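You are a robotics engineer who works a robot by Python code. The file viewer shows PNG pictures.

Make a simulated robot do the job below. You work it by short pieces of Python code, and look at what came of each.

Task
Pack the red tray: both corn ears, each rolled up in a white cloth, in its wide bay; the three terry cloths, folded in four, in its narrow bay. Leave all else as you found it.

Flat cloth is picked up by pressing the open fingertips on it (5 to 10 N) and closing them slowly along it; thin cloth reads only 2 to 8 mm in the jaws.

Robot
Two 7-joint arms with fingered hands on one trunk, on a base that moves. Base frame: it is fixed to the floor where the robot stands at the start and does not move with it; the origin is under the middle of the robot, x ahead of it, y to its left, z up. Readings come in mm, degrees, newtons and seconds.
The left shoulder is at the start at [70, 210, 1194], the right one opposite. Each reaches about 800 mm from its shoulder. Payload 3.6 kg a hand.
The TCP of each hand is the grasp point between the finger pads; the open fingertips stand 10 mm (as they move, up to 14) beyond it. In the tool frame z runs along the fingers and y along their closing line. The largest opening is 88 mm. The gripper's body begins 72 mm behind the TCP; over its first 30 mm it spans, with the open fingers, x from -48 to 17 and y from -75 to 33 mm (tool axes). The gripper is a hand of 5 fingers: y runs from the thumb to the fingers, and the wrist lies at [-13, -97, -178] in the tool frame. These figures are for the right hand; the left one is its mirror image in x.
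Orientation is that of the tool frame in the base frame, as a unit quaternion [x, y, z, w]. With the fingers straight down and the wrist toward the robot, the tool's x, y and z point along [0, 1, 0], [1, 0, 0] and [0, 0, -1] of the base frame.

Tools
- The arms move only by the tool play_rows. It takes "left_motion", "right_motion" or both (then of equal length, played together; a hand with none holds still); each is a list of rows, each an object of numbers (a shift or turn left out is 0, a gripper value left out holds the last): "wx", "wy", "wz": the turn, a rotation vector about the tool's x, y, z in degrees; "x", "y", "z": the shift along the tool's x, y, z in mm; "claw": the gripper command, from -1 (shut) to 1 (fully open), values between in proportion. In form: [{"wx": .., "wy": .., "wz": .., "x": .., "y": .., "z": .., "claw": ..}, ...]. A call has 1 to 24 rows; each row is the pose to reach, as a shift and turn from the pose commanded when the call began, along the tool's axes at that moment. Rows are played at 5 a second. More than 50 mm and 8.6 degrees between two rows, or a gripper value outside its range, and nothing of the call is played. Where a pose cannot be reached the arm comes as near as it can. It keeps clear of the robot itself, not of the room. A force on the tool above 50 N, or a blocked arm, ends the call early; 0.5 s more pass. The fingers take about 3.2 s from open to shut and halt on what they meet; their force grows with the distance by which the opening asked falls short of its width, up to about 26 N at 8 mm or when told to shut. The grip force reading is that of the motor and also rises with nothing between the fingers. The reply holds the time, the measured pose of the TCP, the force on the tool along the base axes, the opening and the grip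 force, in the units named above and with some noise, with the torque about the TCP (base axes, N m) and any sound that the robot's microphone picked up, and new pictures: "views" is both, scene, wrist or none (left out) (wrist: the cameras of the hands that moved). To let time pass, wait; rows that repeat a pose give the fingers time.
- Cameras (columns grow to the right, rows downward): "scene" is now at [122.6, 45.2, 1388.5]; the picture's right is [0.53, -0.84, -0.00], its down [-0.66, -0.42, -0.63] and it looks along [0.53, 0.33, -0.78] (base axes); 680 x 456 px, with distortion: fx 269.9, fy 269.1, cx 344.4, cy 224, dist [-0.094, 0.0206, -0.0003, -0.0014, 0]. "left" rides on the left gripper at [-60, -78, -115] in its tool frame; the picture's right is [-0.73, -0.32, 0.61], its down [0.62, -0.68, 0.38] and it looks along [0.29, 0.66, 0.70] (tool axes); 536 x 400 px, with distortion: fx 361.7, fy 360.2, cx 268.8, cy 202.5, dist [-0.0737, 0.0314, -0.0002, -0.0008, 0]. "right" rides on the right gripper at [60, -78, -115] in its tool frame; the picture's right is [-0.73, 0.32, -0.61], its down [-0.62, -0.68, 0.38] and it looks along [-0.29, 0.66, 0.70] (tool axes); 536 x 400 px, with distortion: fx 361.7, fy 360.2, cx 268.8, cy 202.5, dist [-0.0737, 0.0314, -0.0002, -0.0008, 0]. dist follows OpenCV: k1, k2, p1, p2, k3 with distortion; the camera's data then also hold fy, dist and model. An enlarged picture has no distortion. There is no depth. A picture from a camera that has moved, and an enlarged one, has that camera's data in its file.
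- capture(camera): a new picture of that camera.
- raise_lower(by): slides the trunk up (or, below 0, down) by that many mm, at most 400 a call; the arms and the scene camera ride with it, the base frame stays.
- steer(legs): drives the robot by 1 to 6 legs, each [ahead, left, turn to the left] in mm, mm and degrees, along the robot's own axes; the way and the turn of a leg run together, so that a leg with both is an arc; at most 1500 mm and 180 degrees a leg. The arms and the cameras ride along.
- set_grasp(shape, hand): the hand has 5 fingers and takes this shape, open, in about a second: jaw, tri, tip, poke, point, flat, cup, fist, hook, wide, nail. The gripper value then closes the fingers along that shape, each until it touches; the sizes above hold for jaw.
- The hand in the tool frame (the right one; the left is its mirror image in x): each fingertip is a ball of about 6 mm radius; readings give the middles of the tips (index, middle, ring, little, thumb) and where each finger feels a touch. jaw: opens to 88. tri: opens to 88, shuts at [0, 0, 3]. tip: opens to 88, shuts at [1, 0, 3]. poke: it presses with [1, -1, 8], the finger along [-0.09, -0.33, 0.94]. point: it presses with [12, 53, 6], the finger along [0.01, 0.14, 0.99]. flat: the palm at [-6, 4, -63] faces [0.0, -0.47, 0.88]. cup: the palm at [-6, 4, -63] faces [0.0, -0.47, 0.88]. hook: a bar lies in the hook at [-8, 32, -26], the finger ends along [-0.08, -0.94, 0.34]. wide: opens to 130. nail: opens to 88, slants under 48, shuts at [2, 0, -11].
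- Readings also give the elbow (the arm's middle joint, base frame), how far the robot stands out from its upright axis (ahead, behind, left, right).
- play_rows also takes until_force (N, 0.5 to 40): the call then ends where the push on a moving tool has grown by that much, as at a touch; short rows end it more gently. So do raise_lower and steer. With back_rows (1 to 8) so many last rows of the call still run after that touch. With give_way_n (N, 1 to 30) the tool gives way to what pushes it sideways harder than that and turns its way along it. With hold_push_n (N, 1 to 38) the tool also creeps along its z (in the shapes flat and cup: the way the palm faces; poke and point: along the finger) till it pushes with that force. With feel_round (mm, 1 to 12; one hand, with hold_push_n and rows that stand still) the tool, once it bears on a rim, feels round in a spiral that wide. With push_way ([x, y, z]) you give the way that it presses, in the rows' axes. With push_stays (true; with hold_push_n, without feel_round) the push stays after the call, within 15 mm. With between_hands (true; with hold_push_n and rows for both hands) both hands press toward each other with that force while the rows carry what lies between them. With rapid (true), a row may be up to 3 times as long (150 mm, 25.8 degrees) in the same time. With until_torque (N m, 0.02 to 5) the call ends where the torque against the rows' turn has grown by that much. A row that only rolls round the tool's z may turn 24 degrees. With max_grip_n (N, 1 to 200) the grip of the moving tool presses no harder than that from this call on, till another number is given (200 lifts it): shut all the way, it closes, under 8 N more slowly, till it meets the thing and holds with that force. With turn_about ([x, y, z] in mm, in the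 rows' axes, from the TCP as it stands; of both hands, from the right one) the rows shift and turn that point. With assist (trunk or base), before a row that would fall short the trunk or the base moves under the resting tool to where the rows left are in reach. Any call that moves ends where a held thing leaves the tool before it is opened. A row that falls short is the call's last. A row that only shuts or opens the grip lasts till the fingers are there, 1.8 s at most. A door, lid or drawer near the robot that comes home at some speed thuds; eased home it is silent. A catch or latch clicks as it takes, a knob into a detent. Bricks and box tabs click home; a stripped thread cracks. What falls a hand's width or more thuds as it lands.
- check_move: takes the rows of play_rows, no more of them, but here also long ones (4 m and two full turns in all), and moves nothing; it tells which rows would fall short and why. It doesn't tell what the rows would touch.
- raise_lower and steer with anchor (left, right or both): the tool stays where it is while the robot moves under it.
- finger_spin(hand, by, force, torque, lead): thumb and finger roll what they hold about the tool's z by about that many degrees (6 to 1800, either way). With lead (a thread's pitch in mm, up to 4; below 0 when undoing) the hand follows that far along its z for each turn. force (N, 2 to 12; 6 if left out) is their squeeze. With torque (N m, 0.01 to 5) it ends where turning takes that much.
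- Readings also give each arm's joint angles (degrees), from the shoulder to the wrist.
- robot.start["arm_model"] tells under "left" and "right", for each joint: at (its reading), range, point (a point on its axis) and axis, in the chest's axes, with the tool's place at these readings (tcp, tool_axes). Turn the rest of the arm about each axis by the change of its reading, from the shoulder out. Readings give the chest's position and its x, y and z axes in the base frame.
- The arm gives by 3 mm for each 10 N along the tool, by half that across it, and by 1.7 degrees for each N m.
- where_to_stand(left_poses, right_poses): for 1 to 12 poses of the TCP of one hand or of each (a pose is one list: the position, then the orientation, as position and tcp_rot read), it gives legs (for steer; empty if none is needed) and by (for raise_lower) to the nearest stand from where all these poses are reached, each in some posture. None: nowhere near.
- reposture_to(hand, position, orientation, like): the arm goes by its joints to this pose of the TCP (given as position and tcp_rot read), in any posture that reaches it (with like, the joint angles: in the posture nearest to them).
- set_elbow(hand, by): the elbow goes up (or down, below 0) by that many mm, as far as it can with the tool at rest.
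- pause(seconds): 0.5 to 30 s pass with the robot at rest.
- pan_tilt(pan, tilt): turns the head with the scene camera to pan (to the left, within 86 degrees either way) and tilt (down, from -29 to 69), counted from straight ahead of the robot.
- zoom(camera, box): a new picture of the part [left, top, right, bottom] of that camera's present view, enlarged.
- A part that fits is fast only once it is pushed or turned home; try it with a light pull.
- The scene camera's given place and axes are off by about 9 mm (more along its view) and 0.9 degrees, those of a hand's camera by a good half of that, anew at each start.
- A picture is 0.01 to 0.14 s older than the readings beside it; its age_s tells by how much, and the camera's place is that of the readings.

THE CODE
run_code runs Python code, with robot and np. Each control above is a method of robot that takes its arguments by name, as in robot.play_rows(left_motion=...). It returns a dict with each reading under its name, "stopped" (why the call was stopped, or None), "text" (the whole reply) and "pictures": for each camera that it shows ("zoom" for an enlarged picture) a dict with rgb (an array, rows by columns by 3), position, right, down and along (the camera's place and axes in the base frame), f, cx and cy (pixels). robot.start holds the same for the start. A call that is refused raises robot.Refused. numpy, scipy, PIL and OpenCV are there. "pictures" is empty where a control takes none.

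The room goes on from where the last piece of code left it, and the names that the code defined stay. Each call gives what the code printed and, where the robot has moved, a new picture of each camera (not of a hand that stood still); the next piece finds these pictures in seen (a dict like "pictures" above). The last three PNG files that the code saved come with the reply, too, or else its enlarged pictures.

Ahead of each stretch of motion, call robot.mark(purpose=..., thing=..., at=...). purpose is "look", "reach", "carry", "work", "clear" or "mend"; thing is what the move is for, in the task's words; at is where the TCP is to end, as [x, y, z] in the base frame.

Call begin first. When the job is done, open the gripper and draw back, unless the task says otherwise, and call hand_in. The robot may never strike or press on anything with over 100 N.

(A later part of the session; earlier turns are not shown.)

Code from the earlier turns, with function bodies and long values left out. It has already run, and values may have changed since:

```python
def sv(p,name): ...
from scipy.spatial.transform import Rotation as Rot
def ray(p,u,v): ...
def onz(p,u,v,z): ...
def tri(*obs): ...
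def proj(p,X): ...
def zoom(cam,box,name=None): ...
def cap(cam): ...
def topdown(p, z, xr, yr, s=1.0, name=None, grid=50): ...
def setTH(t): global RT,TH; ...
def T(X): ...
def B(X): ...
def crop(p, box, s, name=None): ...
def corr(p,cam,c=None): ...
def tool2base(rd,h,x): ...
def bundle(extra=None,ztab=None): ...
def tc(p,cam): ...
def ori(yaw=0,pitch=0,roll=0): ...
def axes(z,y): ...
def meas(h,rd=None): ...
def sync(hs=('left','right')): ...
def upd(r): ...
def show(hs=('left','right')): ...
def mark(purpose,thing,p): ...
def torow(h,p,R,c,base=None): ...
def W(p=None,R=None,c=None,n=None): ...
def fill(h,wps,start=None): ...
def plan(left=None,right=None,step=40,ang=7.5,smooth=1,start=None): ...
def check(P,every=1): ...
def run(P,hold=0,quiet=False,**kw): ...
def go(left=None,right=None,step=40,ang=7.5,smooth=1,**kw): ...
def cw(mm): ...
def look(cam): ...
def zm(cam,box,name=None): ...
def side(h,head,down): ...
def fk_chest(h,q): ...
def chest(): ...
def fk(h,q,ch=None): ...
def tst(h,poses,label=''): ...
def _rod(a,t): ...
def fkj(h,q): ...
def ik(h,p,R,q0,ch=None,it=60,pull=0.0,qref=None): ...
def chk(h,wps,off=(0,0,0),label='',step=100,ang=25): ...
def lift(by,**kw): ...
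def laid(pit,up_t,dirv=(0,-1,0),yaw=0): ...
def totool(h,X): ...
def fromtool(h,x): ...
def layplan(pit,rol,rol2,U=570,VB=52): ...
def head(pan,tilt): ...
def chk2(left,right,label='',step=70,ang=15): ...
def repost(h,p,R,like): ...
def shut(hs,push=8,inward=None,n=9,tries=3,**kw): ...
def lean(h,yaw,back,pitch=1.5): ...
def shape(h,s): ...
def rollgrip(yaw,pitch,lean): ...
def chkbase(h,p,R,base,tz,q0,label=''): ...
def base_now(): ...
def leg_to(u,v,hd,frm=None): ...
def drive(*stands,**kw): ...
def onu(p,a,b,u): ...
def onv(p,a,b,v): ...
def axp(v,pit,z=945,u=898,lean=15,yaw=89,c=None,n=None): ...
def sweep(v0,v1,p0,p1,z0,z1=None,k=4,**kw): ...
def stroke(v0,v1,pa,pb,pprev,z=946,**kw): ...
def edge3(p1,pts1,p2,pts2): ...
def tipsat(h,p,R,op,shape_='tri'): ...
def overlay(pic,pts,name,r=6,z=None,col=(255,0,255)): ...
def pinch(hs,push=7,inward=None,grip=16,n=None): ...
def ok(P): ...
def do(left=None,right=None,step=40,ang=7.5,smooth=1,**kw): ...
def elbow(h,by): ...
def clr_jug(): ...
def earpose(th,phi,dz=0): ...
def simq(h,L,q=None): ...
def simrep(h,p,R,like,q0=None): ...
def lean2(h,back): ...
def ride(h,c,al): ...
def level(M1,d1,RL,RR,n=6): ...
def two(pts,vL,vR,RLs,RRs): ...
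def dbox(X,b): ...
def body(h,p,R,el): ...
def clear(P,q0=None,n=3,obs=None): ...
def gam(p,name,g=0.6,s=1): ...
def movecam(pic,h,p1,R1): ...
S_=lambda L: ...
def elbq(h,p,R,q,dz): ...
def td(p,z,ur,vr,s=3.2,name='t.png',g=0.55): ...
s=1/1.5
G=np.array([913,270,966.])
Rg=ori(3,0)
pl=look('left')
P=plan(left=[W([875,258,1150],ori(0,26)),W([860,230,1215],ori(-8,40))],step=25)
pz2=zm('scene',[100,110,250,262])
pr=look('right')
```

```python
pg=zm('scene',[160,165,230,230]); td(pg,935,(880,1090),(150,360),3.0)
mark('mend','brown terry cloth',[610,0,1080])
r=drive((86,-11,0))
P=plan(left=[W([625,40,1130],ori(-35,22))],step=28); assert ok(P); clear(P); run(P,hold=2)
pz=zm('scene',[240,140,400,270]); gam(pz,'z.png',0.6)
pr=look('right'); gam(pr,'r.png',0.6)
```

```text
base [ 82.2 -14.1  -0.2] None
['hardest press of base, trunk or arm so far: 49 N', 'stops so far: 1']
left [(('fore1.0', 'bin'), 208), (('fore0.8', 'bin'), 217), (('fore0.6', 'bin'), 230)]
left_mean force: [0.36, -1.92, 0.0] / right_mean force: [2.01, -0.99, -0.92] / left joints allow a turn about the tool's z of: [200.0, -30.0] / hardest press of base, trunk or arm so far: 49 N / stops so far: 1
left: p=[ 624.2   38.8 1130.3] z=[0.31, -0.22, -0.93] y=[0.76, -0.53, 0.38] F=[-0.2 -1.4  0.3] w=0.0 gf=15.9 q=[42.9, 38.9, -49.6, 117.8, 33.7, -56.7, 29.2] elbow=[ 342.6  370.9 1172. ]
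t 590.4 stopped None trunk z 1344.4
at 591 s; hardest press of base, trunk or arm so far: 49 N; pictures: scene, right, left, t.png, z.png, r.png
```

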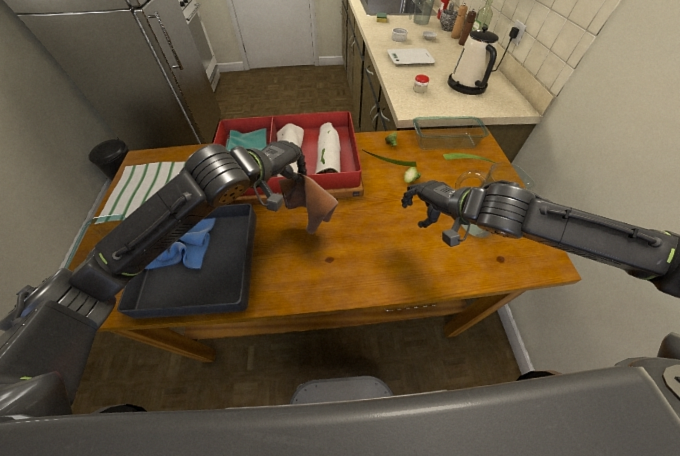

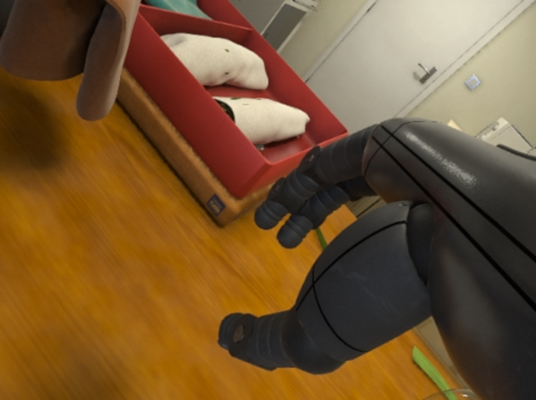

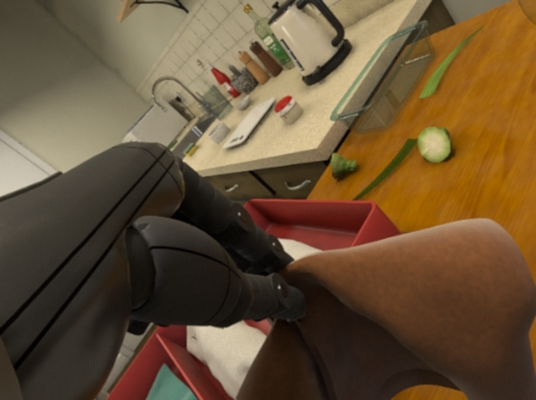

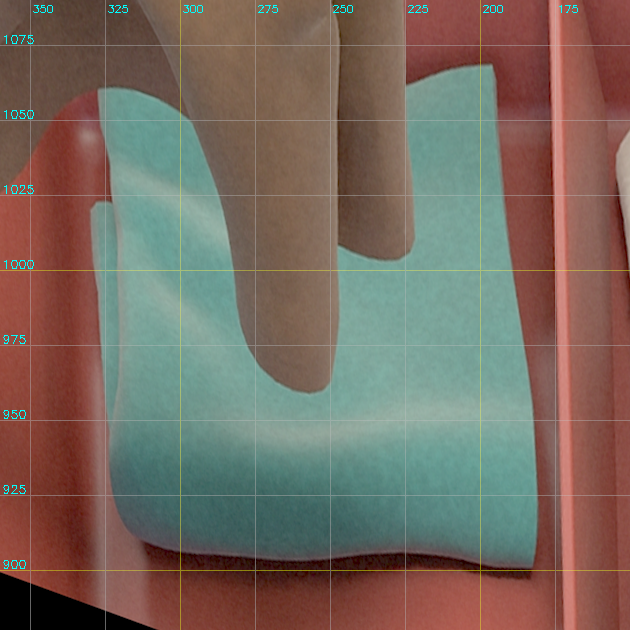

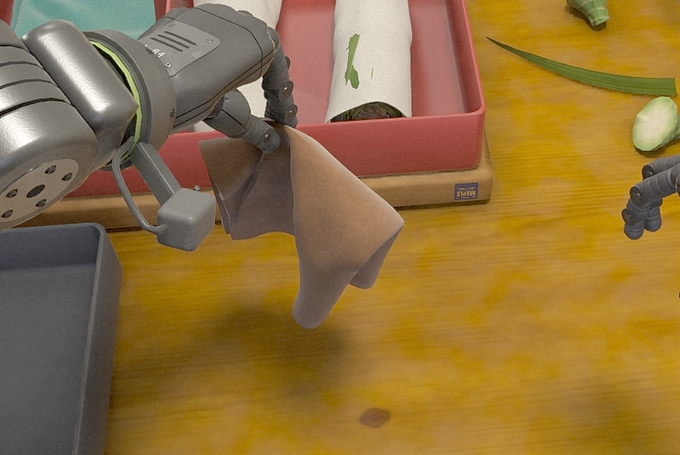

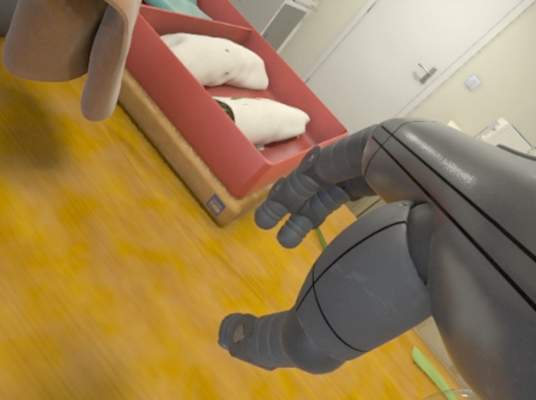

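```python
Rr=side('right',35,35)
P=plan(left=[W([665,10,1105],ori(-82,8))],right=[W([500,-95,985],Rr,cw(34))],step=28,ang=6); assert ok(P); clear(P); print(simq('left',P['left'])[-1],simq('right',P['right'])[-1])
run(P,hold=3)
pz=zm('scene',[270,160,380,270]); gam(pz,'z.png',0.6)
pr=look('right'); gam(pr,'r.png',0.6,1.4)
```

```text
left [(('knuck', 'trayF'), 182), (('knuck', 'rolls'), 188), (('palm', 'trayF'), 193)]
right [(('knuck', 'table'), 106), (('palm', 'table'), 119), (('knuck', 'jug'), 130)]
(array([ 63.6,  24.6, -58.8,  73.8,  91.9, -66.9, -45.3]), np.float64(0.0012668917442816752), array([ 423.7,  298.7, 1229.1])) (array([  1.5,  30.3, -57. , 122.9, -42.2, -75.9, 141.1]), np.float64(0.0008915455757695346), array([ 176. , -358.5, 1067.5]))
left_mean force: [-0.56, -0.44, -0.64] / right_mean force: [3.06, -1.8, -2.32] / left joints allow a turn about the tool's z of: [30.0, -170.0] / right joints allow a turn about the tool's z of: [40.0, -320.0] / hardest press of base, trunk or arm so far: 49 N / stops so far: 1
left: p=[ 664.7    9.3 1105.9] z=[0.02, -0.13, -0.99] y=[0.14, -0.98, 0.14] F=[-1.1 -0.4 -0.6] w=0.0 gf=16.1 q=[63.8, 24.8, -59.1, 74.8, 91.5, -66.7, -44.2] elbow=[ 422.8  301.  1230. ]
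right: p=[499.2 -95.6 985.2] z=[0.67, 0.47, -0.57] y=[0.58, -0.82, -0.0] F=[ 2.1 -2.6 -2.7] w=34.7 gf=0.0 q=[-6.3, 25.7, -48.6, 123.4, -44.7, -69.8, 135.0] elbow=[ 139.9 -337.7 1058. ]
t 596.3 stopped None trunk z 1344.1
at 597 s; hardest press of base, trunk or arm so far: 49 N; pictures: scene, right, left, z.png, r.png
```

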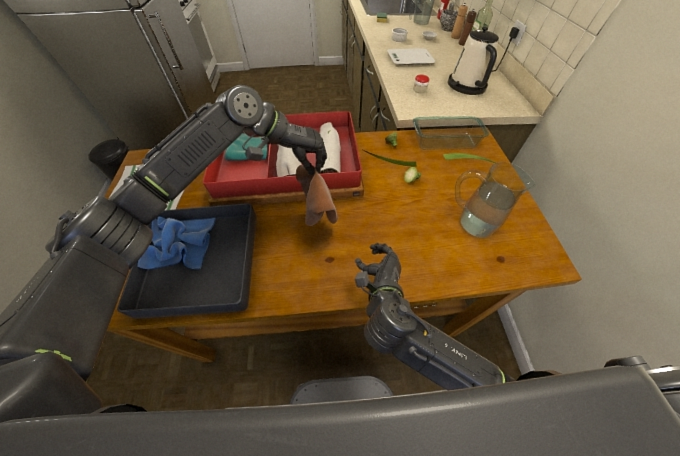

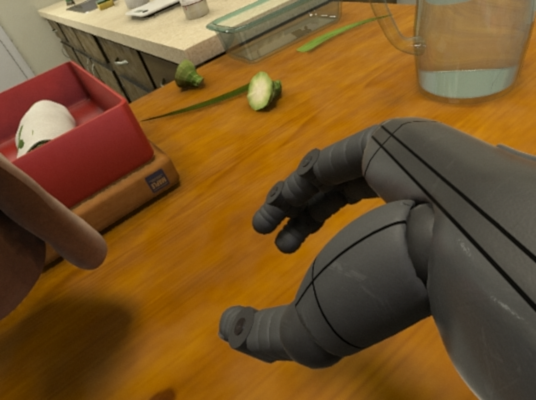

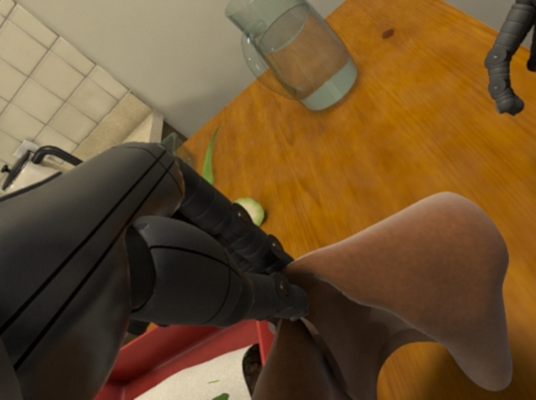

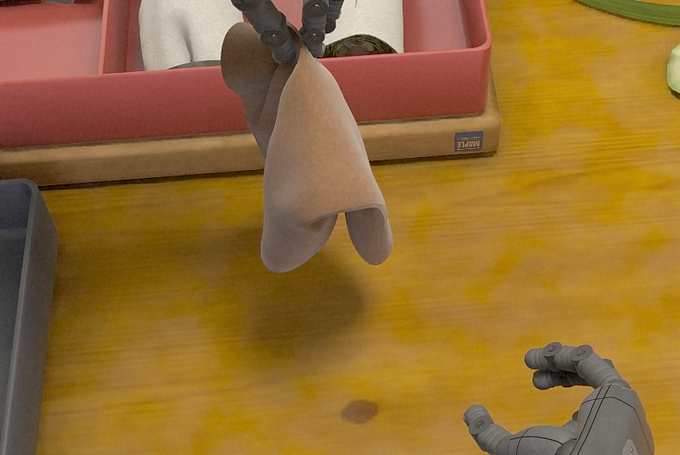

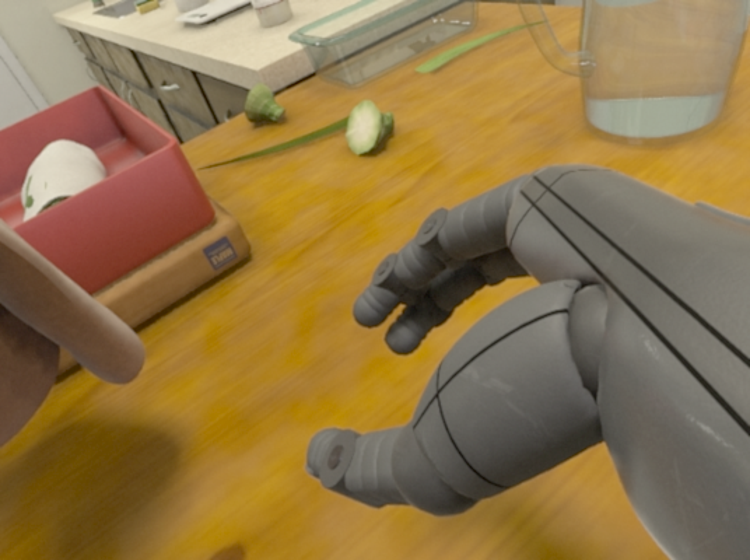

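```python
s=1/1.4
print('R tube end',tri((pz,376,262),(pr,124*s,380*s)))
print('R tube centre',tri((pz,372,248),(pr,115*s,355*s)))
print(edge3(pz,[(370,235),(366,215)],pr,[(115*s,355*s),(60*s,305*s),(0,258*s)]))
for z in (960,975,990): print(z,onz(pz,335,215,z),onz(pz,346,225,z),onz(pz,392,240,z),onz(pz,325,248,z),onz(pz,280,268,z))
```

```text
R tube end (array([617.9, -23.5, 947.7]), [2.4, 2.4])
R tube centre (array([625.1, -23.9, 955.8]), [0.4, 0.4])
[(array([627.7, -22.7, 966.3]), 0.0), (array([627.1, -21. , 988.2]), 0.0)]
960 [650.1  -0.9 960. ] [641.4  -7.7 960. ] [627.2 -36.6 960. ] [624.2   6.4 960. ] [610.9  35.1 960. ]
975 [638.7  -1.4 975. ] [630.2  -8.1 975. ] [616.4 -36.2 975. ] [613.5   5.7 975. ] [600.5  33.6 975. ]
990 [627.2  -1.9 990. ] [619.   -8.4 990. ] [605.5 -35.8 990. ] [602.7   5.  990. ] [590.1  32.2 990. ]
at 597 s; hardest press of base, trunk or arm so far: 49 N; pictures: none, as the robot has not moved
```

```python
Rr=side('right',28,28); Gr=np.array([634,-21,966.]); pre=Gr-50*Rr.apply([0,0,1])
P=plan(right=[W(pre,Rr,cw(28)),W(Gr,n=4)],step=35); assert ok(P); clear(P); print(simq('right',P['right'])[-1])
mark('mend','brown terry cloth',Gr)
run(P,hold=1)
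pz=zm('scene',[285,175,365,255]); gam(pz,'z.png',0.6)
pr=look('right'); gam(pr,'r.png',0.6,1.4)
```

```text
right [(('knuck', 'table'), 79), (('palm', 'table'), 90), (('heel', 'table'), 106)]
(array([ 12.8,   3.5, -47.8,  87.5, -51.5, -63.6, 146.2]), np.float64(0.00016762108999183095), array([ 241.3, -222.3, 1048.5]))
right joints allow a turn about the tool's z of: [30.0, -240.0] / hardest press of base, trunk or arm so far: 49 N / stops so far: 1
right: p=[633.9 -21.2 966.3] z=[0.78, 0.42, -0.47] y=[0.47, -0.88, -0.0] F=[ 1.6 -2.  -2.8] w=28.4 gf=0.1 q=[10.7, 2.1, -44.8, 88.5, -52.8, -61.5, 143.6] elbow=[ 229.8 -215.2 1046. ]
t 599.9 stopped None trunk z 1343.9
at 601 s; hardest press of base, trunk or arm so far: 49 N; pictures: scene, right, z.png, r.png
```

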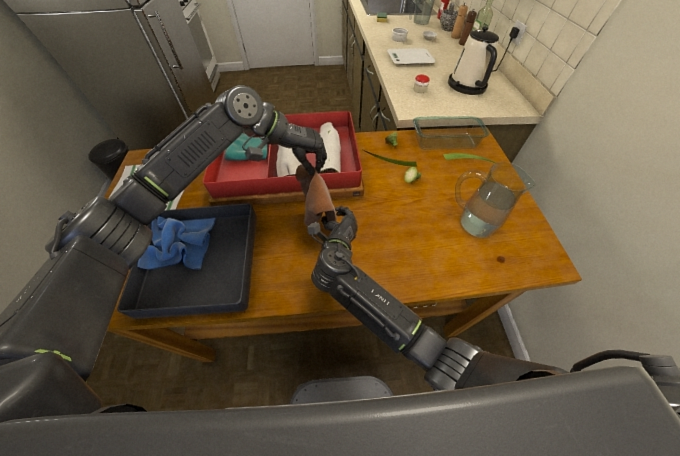

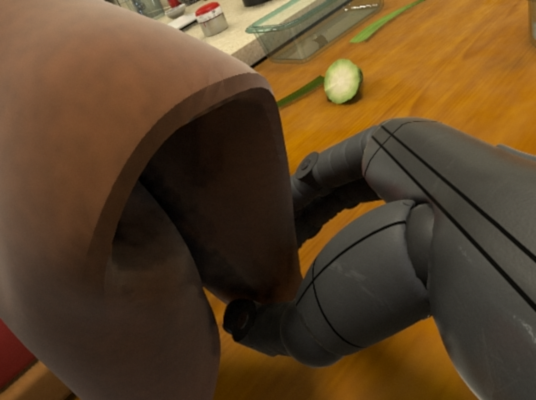

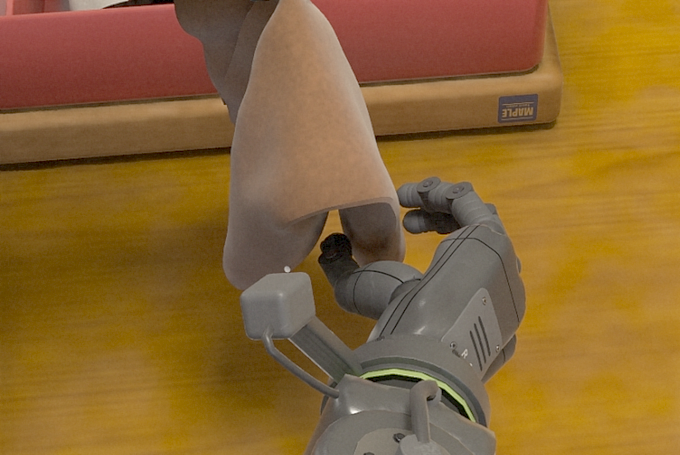

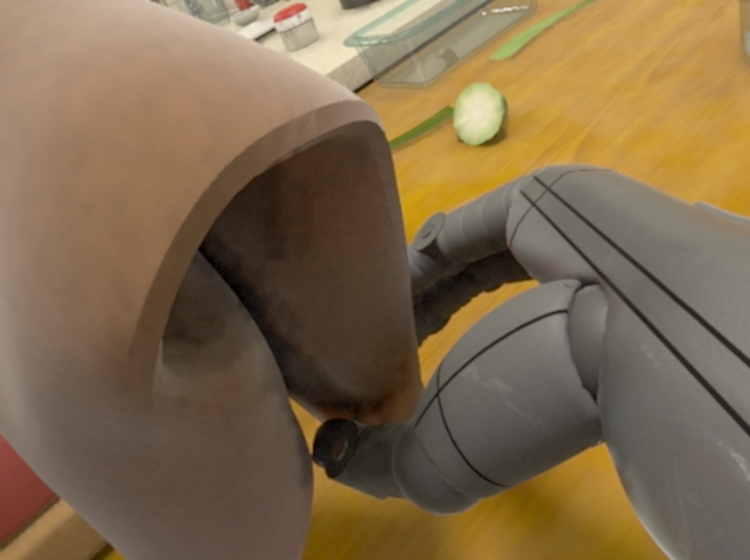

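```python
r=shut(['right'],0,n=7,max_grip_n=16)
L=[W([665,55,1085],ori(-84,6)),W([665,88,1058],ori(-86,4)),W([665,82,1025]),W([665,-15,899],ori(-88,2))]
R_=[W([592,-20,985],side('right',20,36)*Rot.from_euler('z',-30,degrees=True)),W([567,-14,1030],ori(8,42,10)),W([565,-22,1003],ori(5,42,10)),W([565,-121,898],ori(3,38,10))]
P=plan(L,R_,step=18,ang=6); print(ok(P)); clear(P)
print([round(np.linalg.norm(a[0]-b[0])) for a,b in zip(P['left'],P['right'])])
dm=min(np.linalg.norm(x[1]-y[1])-x[2]-y[2] for a,b,sa,sb in zip(P['left'],P['right'],simq('left',P['left']),simq('right',P['right'])) for x in body('left',a[0],a[1],sa[2]) for y in body('right',b[0],b[1],sb[2])); print('arm gap',dm)
print(simq('left',P['left'])[-1],simq('right',P['right'])[-1])
pr=look('right'); gam(pr,'r.png',0.6)
```

```text
shut: None [('right', 0.0, 16.0)]
right: p=[634.  -21.3 966.4] z=[0.78, 0.42, -0.47] y=[0.47, -0.88, -0.0] F=[ 1.5 -2.4 -2.2] w=0.0 gf=16.0 q=[10.7, 2.1, -44.8, 88.5, -52.8, -61.5, 143.6] elbow=[ 229.8 -215.2 1046. ]
t 604.2 stopped None trunk z 1343.9
True
left [(('knuck', 'trayF'), 51), (('palm', 'trayF'), 54), (('heel', 'trayF'), 63)]
right [(('palm', 'table'), 43), (('heel', 'table'), 48), (('knuck', 'table'), 56)]
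[143, 141, 141, 142, 143, 142, 140, 139, 139, 139, 139, 141, 142, 144, 145, 146, 146, 146, 146, 145, 145, 145, 146, 146, 146]
arm gap 124.03510593287396
(array([ 55.6,   2.9, -62.4,  30.3,  92.1, -58.9, -80.1]), np.float64(0.000366647337809707), array([ 419.1,  184.6, 1180.5])) (array([ 11.7,  36.5, -62.1,  97.6, -60.2, -42.2, 109.5]), np.float64(0.00041381694989406234), array([ 219.8, -386.2, 1090.3]))
at 604 s; hardest press of base, trunk or arm so far: 49 N; pictures: scene, right, r.png
```

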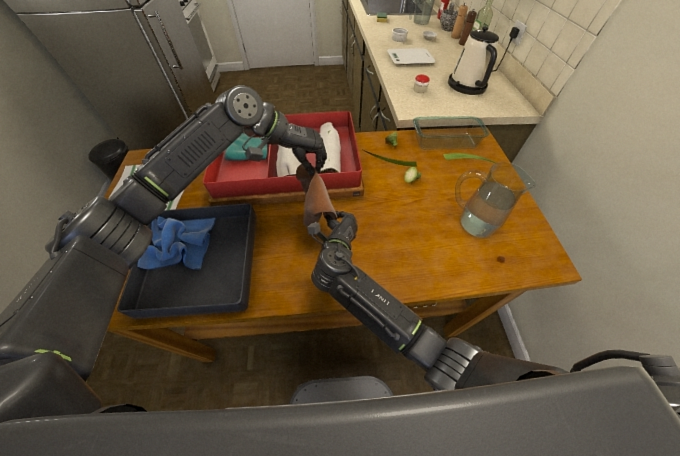

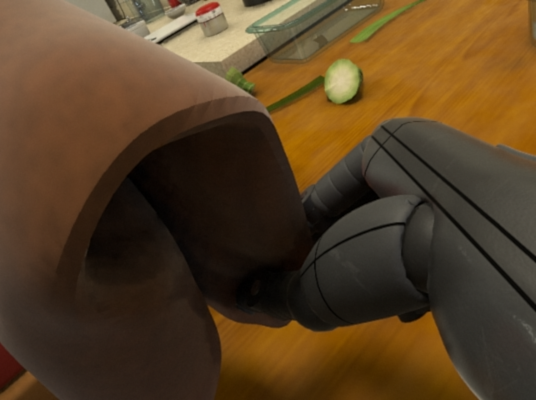

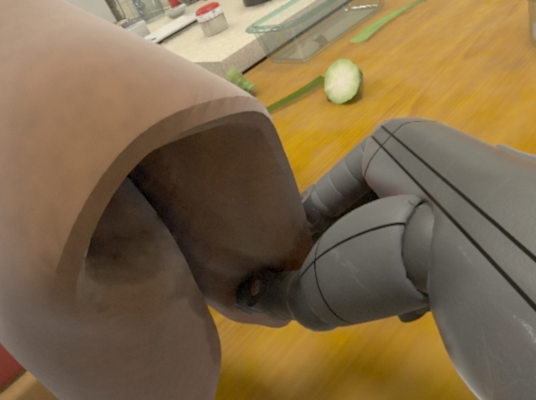

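```python
L=[W([655,55,1085],ori(-84,6)),W([640,88,1058],ori(-86,4)),W([638,82,1025]),W([635,-15,899],ori(-88,2))]
R_=[W([582,-20,985],side('right',20,36)*Rot.from_euler('z',-30,degrees=True)),W([542,-14,1030],ori(8,42,10)),W([538,-22,1003],ori(5,42,10)),W([535,-121,898],ori(3,38,10))]
P=plan(L,R_,step=18,ang=6); assert ok(P); clear(P)
mark('mend','brown terry cloth',[635,-15,899])
run(P,hold=1)
pz=zm('scene',[260,195,410,300]); gam(pz,'z.png',0.6)
pl=look('left'); gam(pl,'l.png',0.6)
```

```text
left [(('knuck', 'table'), 72), (('palm', 'table'), 80), (('knuck', 'trayF'), 81)]
right [(('palm', 'table'), 43), (('heel', 'table'), 48), (('knuck', 'table'), 56)]
left joints allow a turn about the tool's z of: [40.0, -180.0] / right joints allow a turn about the tool's z of: [60.0, -140.0] / hardest press of base, trunk or arm so far: 49 N / stops so far: 1
left joints allow a turn about the tool's z of: [20.0, -110.0] / right joints allow a turn about the tool's z of: [100.0, -120.0] / hardest press of base, trunk or arm so far: 49 N / stops so far: 1
left: p=[635.  -16.  899.2] z=[0.01, -0.04, -1.0] y=[0.04, -1.0, 0.04] F=[-1.3 -0.8  0.3] w=0.0 gf=16.1 q=[50.3, 11.8, -64.5, 51.0, 87.2, -56.3, -68.0] elbow=[ 399.4  231.7 1159. ]
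right: p=[ 534.7 -121.9  897.9] z=[0.6, 0.21, -0.77] y=[0.79, 0.04, 0.62] F=[ 2.3 -1.1 -2.1] w=0.0 gf=15.9 q=[8.6, 38.8, -63.8, 101.8, -62.8, -45.6, 110.7] elbow=[ 202.4 -396.5 1094. ]
t 611.3 stopped None trunk z 1344.2
at 611 s; hardest press of base, trunk or arm so far: 49 N; pictures: scene, right, left, z.png, l.png
```

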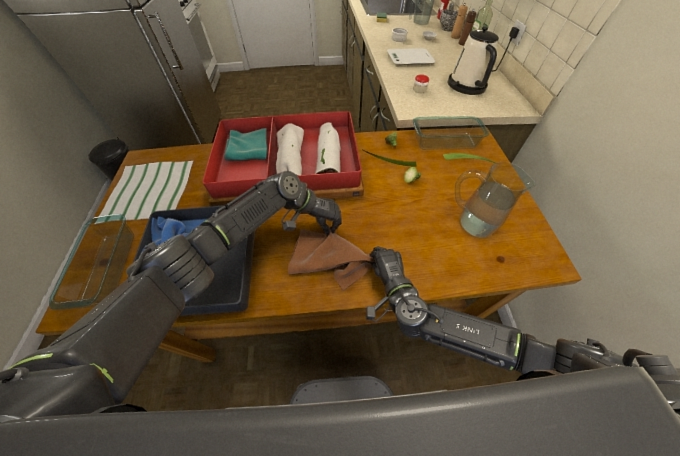

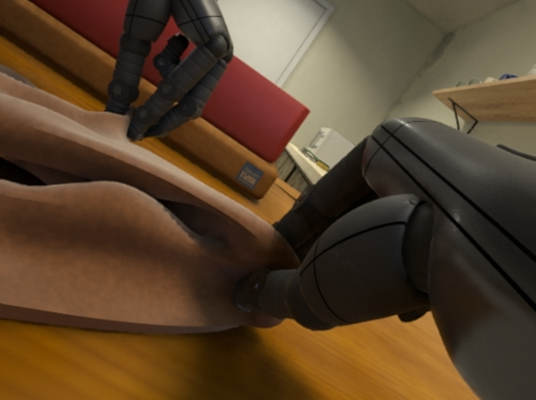

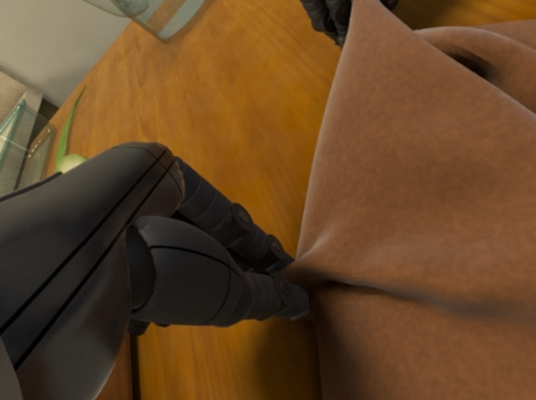

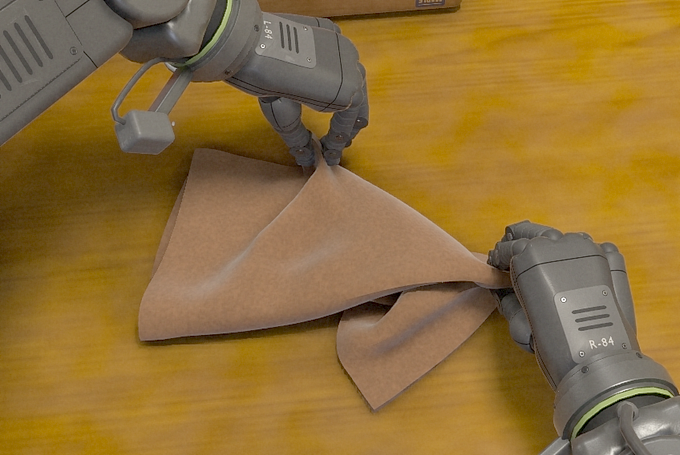

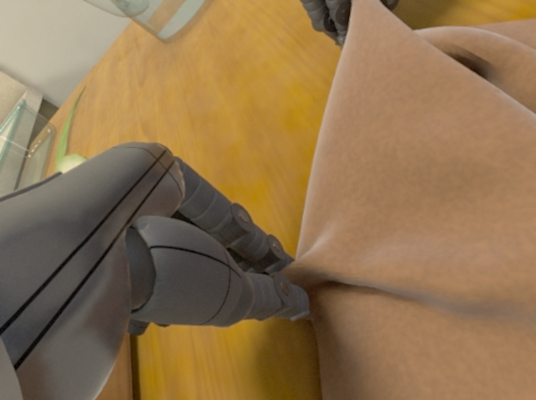

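```python
c=onz(pz,140,338,875); print(c,onz(pz,200,338,875),onz(pz,140,300,880),onz(pz,195,150,876))
Hh=c+[-5,-12,55]
L=[W([635,-16,902],c=cw(22),n=4),W([630,-10,945],c=cw(30),n=2),W([560,60,965],ori(-30,12),cw(32)),W(Hh,ori(-3,22,-5),cw(32))]
P=plan(left=L,step=35); assert ok(P); clear(P)
mark('mend','brown terry cloth',c+[15,-15,10])
run(P,hold=1)
pz=zm('scene',[260,195,410,300]); gam(pz,'z.png',0.6)
pl=look('left'); gam(pl,'l.png',0.6,1.4)
```

```text
[517.6 102.  875. ] [514.7  65.1 875. ] [541. 102. 880.] [653.4  69.7 876. ]
left [(('knuck', 'table'), 72), (('knuck', 'bin'), 75), (('palm', 'bin'), 77)]
left joints allow a turn about the tool's z of: [100.0, -60.0] / hardest press of base, trunk or arm so far: 49 N / stops so far: 1
left: p=[512.9  89.2 930.4] z=[0.37, -0.1, -0.92] y=[0.93, -0.05, 0.37] F=[ 0.6 -2.   0.4] w=31.0 gf=0.1 q=[-6.2, 29.4, -39.3, 118.2, -26.4, -50.6, 59.7] elbow=[ 148.9  331.2 1067. ]
t 616.2 stopped None trunk z 1344.3
at 616 s; hardest press of base, trunk or arm so far: 49 N; pictures: scene, left, z.png, l.png
```

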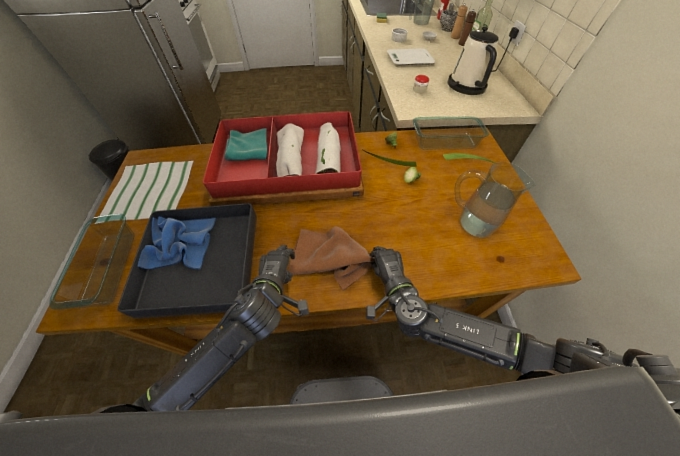

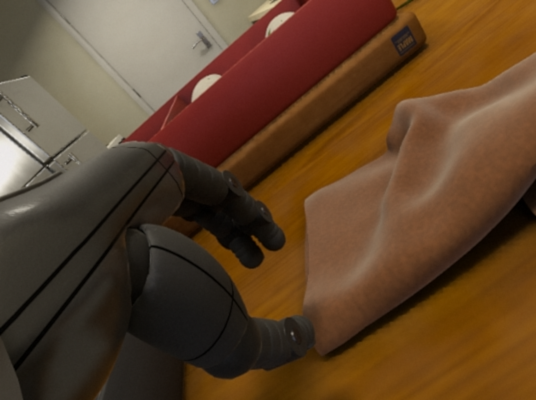

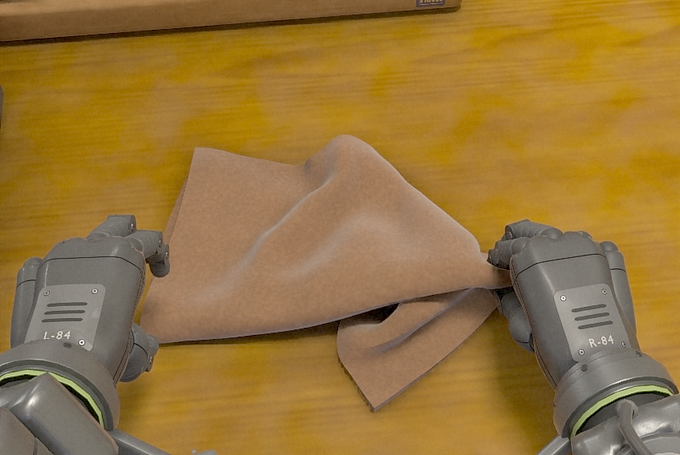

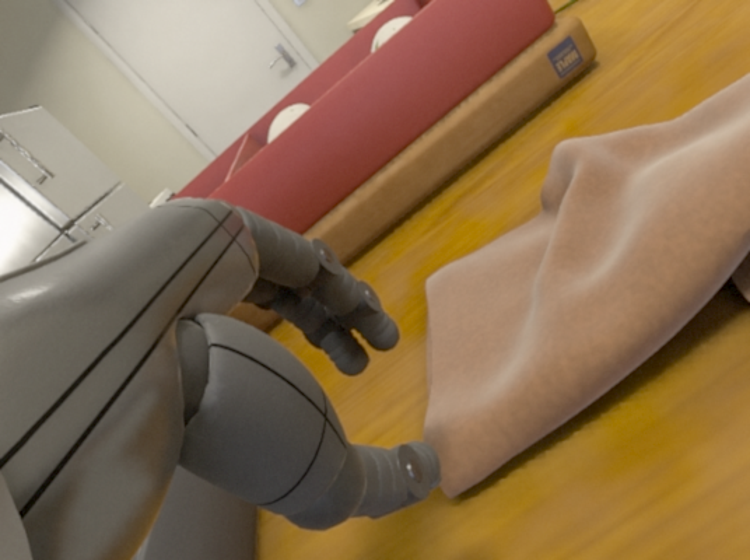

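```python
print(onz(pl,450/1.4,495/1.4,874),onz(pl,520/1.4,455/1.4,874))
Rg=ori(-3,32,-4); G=np.array([524.5,85,888.8])
P=plan(left=[W(G+[-6,0,14],Rg,cw(30),n=2),W(G,n=3)],step=30); assert ok(P); clear(P); run(P,hold=1)
r=shut(['left'],0,inward={'left':(6,0,-7)},n=8,max_grip_n=16)
pl=look('left'); gam(pl,'l.png',0.6,1.4)
```

```text
[516.3 101.5 874. ] [513.9  71.5 874. ]
left [(('palm', 'table'), 43), (('knuck', 'table'), 53), (('heel', 'table'), 54)]
left_touch: [-, -, -, -, [-2.3, -23.0, 9.7]] / left joints allow a turn about the tool's z of: [120.0, -50.0] / hardest press of base, trunk or arm so far: 49 N / stops so far: 1
left: p=[523.1  83.4 890. ] z=[0.52, -0.1, -0.85] y=[0.85, -0.04, 0.53] F=[-0.6 -2.2  4.2] w=30.1 gf=0.0 q=[-11.5, 21.0, -35.2, 104.7, -52.3, -34.1, 74.1] elbow=[ 121.2  291.2 1053. ]
t 618.0 stopped None trunk z 1344.3
shut: None [('left', 0.0, 16.0)]
left: p=[529.3  84.1 885.2] z=[0.52, -0.1, -0.85] y=[0.85, -0.04, 0.53] F=[-0.5 -2.2  7.9] w=0.0 gf=16.0 q=[-10.6, 20.3, -34.8, 102.7, -52.9, -32.9, 74.8] elbow=[ 126.5  287.7 1052. ]
t 620.3 stopped None trunk z 1344.3
at 620 s; hardest press of base, trunk or arm so far: 49 N; pictures: scene, left, l.png
```

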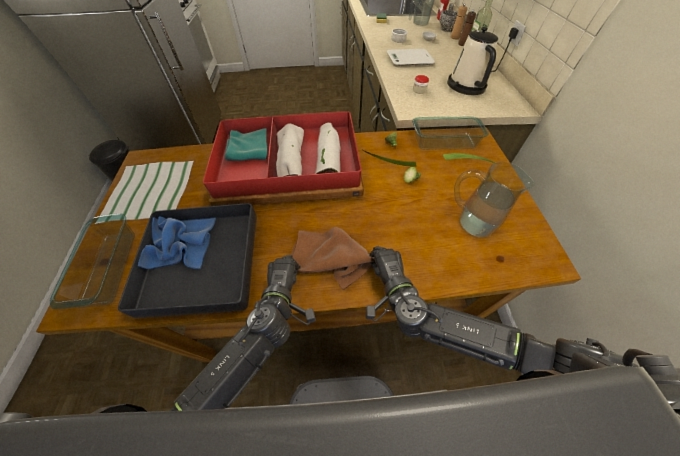

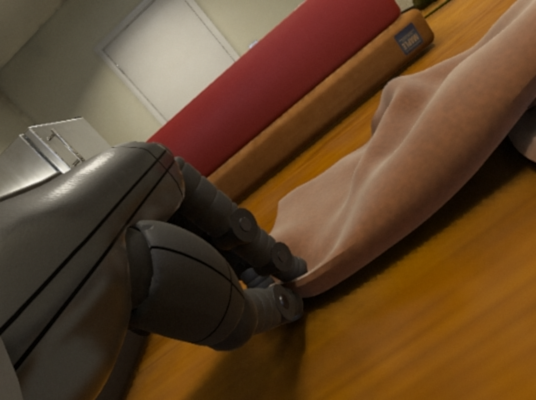

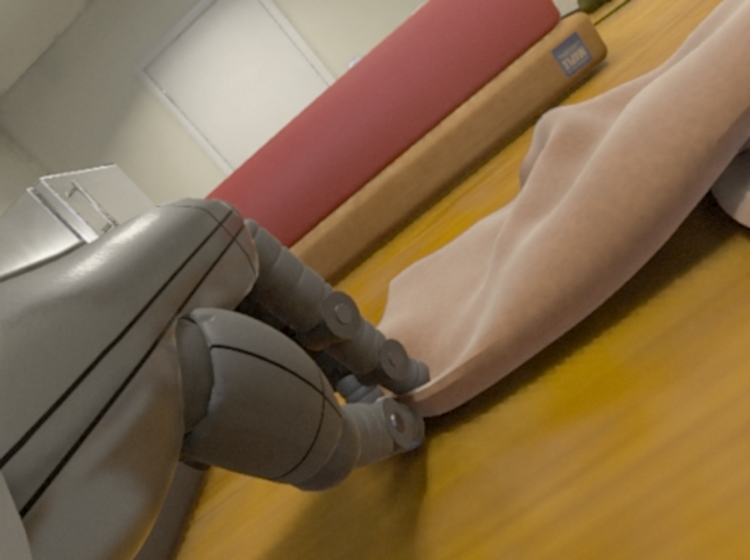

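```python
L=[W([535,88,920],n=3),W([600,108,1055],ori(0,28,-8))]
R_=[W([540,-121,925]),W([600,-122,1055],ori(0,28,12))]
P=plan(L,R_,step=22); assert ok(P); clear(P)
mark('mend','brown terry cloth',[600,-7,1055])
run(P,hold=3)
pz=zm('scene',[255,165,405,275]); gam(pz,'z.png',0.6)
pl=look('left'); gam(pl,'l.png',0.6); pr=look('right'); gam(pr,'r.png',0.6)
```

```text
left [(('palm', 'table'), 53), (('heel', 'bin'), 60), (('palm', 'bin'), 62)]
right [(('palm', 'table'), 52), (('heel', 'table'), 56), (('knuck', 'table'), 64)]
left resync 8.1 0.2
left_mean force: [1.53, -6.06, 1.0] / right_mean force: [1.28, 3.14, -2.25] / left joints allow a turn about the tool's z of: [70.0, -50.0] / right joints allow a turn about the tool's z of: [50.0, -330.0] / hardest press of base, trunk or arm so far: 49 N / stops so far: 1
left: p=[ 605.6  106.2 1049.4] z=[0.47, -0.14, -0.87] y=[0.88, 0.0, 0.47] F=[-0.2 -6.5  1.2] w=0.0 gf=16.2 q=[10.9, 30.8, -34.4, 122.3, -9.5, -59.2, 52.7] elbow=[ 231.9  338.3 1082. ]
right: p=[ 599.4 -121.5 1055.6] z=[0.46, 0.21, -0.86] y=[0.88, 0.01, 0.47] F=[ 2.2  3.1 -2.3] w=0.0 gf=16.1 q=[31.2, 45.1, -60.3, 123.0, -9.4, -60.3, 79.0] elbow=[ 284.9 -424.6 1151. ]
t 623.4 stopped None trunk z 1344.2
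at 625 s; hardest press of base, trunk or arm so far: 49 N; pictures: scene, right, left, z.png, l.png, r.png
```

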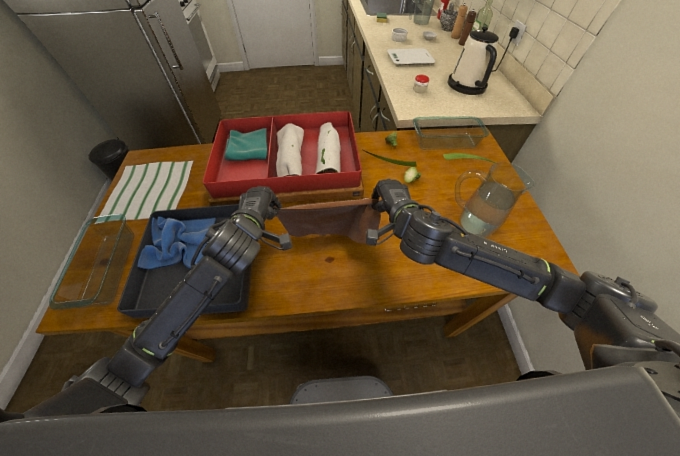

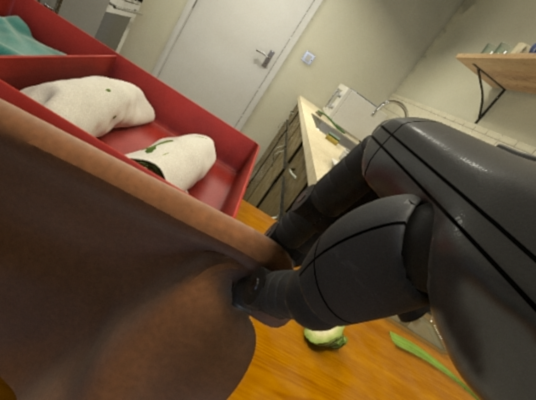

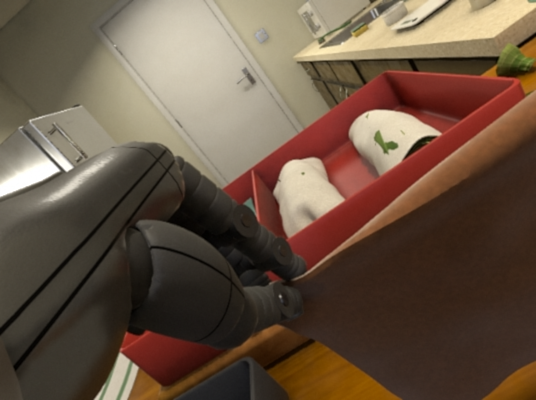

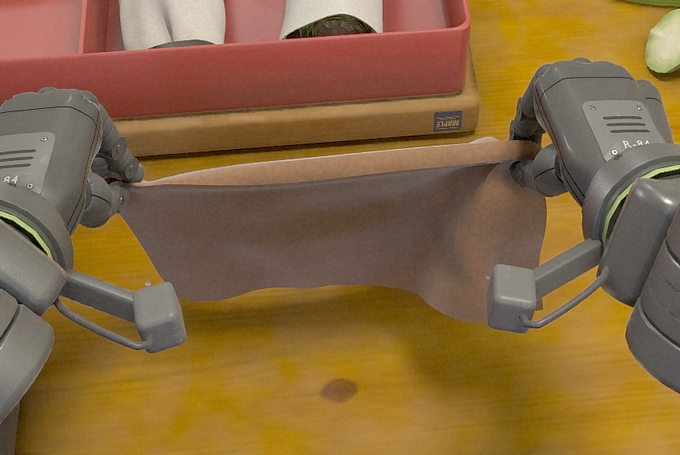

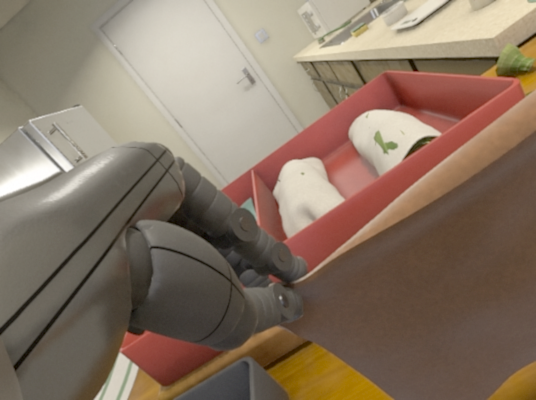

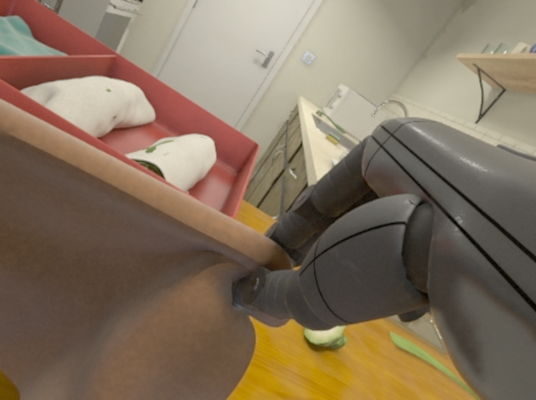

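```python
pts=[(535,1035),(532,1008),(595,968),(678,899)]
L,R_=two(pts,103,-120,[ori(0,26,-8),ori(0,24,-8),ori(0,16,-6),ori(0,2,-4)],[ori(0,26,12),ori(0,24,12),ori(0,16,12),ori(0,2,12)])
P=plan(L,R_,step=16); assert ok(P); clear(P); print(min(q[5] for q,e,el in simq('left',P['left'])),simq('right',P['right'])[-1])
mark('mend','brown terry cloth',[678,-8,899])
run(P,hold=1)
pz=zm('scene',[255,195,405,290]); gam(pz,'z.png',0.6)
pl=look('left'); gam(pl,'l.png',0.6); pr=look('right'); gam(pr,'r.png',0.6)
```

```text
left [(('knuck', 'bin'), 51), (('palm', 'bin'), 61), (('knuck', 'trayF'), 65)]
right [(('knuck', 'table'), 64), (('knuck', 'trayF'), 75), (('palm', 'table'), 75)]
-61.56859324605948 (array([ 44.1,  28.2, -68.9,  76. ,  25. , -43.9,  61.9]), np.float64(0.00396066642373087), array([ 357.6, -347.4, 1147.9]))
left joints allow a turn about the tool's z of: [90.0, -60.0] / right joints allow a turn about the tool's z of: [100.0, -30.0] / hardest press of base, trunk or arm so far: 49 N / stops so far: 1
left: p=[677.9 104.4 898.2] z=[0.04, -0.07, -1.0] y=[1.0, -0.0, 0.04] F=[-0.8 -1.5  0.2] w=0.0 gf=15.7 q=[29.0, 19.0, -41.3, 78.0, 11.0, -55.6, 41.0] elbow=[ 318.6  276.9 1096. ]
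right: p=[ 677.8 -120.4  899.7] z=[0.04, 0.21, -0.98] y=[1.0, 0.0, 0.04] F=[ 1.3 -0.1 -1.2] w=0.0 gf=16.2 q=[42.8, 28.5, -67.2, 76.8, 24.3, -43.9, 61.0] elbow=[ 351.6 -348.6 1146. ]
t 630.0 stopped None trunk z 1344.9
at 630 s; hardest press of base, trunk or arm so far: 49 N; pictures: scene, right, left, z.png, l.png, r.png
```

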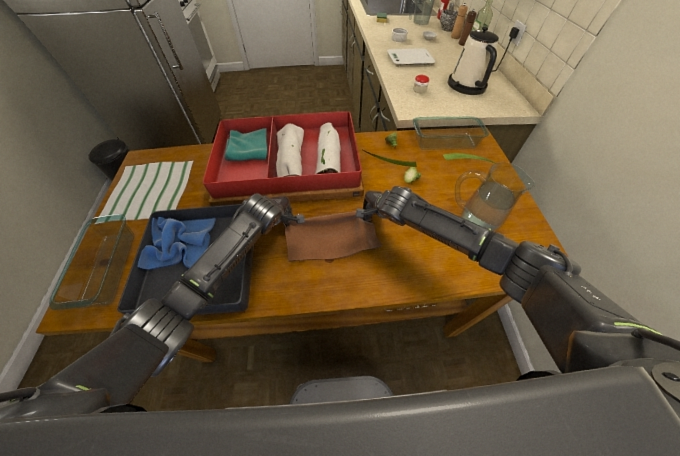

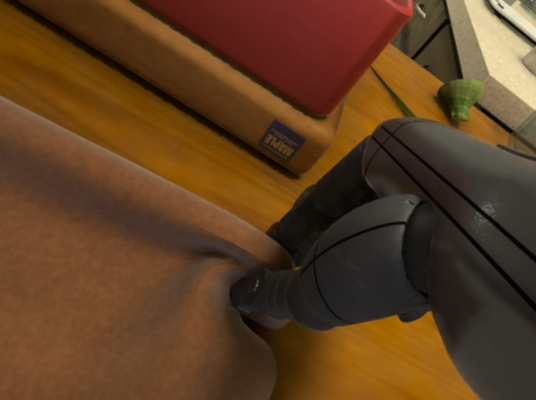

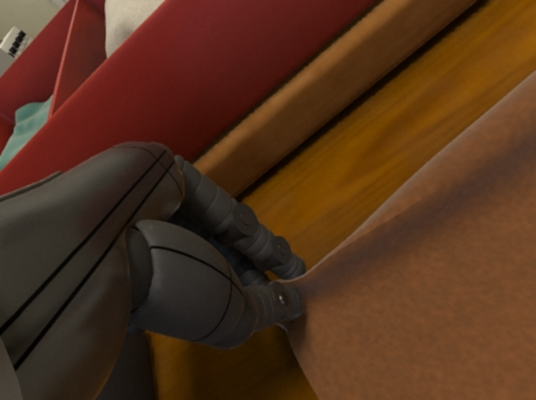

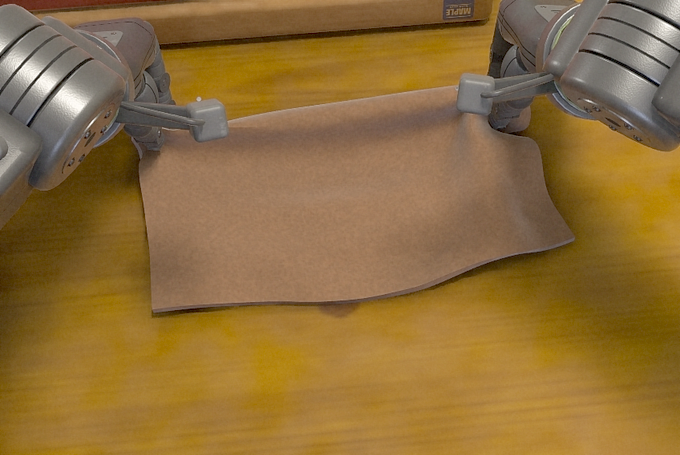

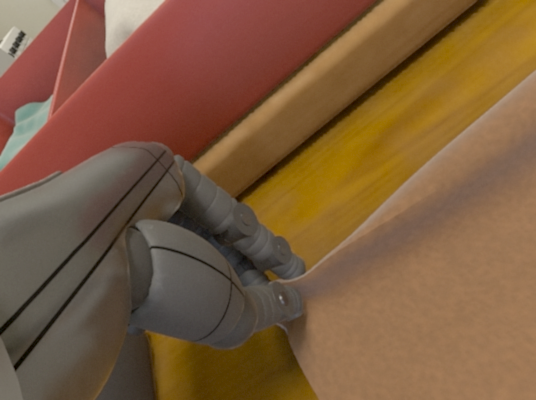

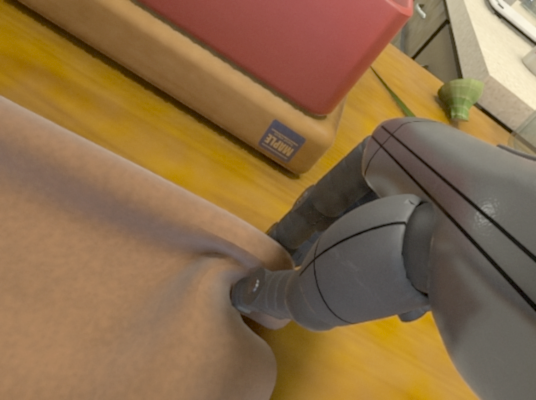

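```python
L=[W([686,105,901],c=cw(24),n=5),W([700,114,914],c=cw(30),n=3),W([695,124,955],c=cw(36),n=2),W([600,150,1000],ori(-15,10,0),cw(40),n=3)]
R_=[W([686,-121,902],c=cw(24)),W([700,-131,915],c=cw(30)),W([690,-148,955],c=cw(36)),W([580,-190,1000],ori(25,10,5),cw(40))]
P=plan(L,R_,step=30); assert ok(P); clear(P)
mark('clear','brown terry cloth',[600,150,1000])
r=run(P)
pz=zm('scene',[260,195,400,285]); gam(pz,'z.png',0.6)
td(pz,876,(520,760),(-190,170),2.0)
pr=look('right'); gam(pr,'r.png',0.6,1.4)
```

```text
left [(('knuck', 'trayF'), 46), (('knuck', 'bin'), 49), (('knuck', 'div'), 50)]
right [(('knuck', 'trayF'), 64), (('knuck', 'table'), 65), (('knuck', 'trayR'), 67)]
left joints allow a turn about the tool's z of: [210.0, -30.0] / right joints allow a turn about the tool's z of: [50.0, -20.0] / hardest press of base, trunk or arm so far: 49 N / stops so far: 1
left: p=[600.1 151.1 999. ] z=[0.17, -0.05, -0.99] y=[0.95, -0.25, 0.17] F=[-0.4 -0.9  0.3] w=40.0 gf=0.0 q=[19.3, 41.5, -37.2, 114.4, 20.5, -60.2, 34.2] elbow=[ 258.5  385.9 1124. ]
right: p=[ 579.8 -190.7  999.9] z=[0.12, 0.16, -0.98] y=[0.89, 0.41, 0.18] F=[ 1.8 -1.8 -1.4] w=40.1 gf=0.0 q=[44.8, 60.3, -71.6, 113.8, 34.4, -36.9, 44.4] elbow=[ 281.6 -477.6 1226. ]
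t 633.7 stopped None trunk z 1344.3
at 634 s; hardest press of base, trunk or arm so far: 49 N; pictures: scene, right, left, z.png, t.png, r.png
```

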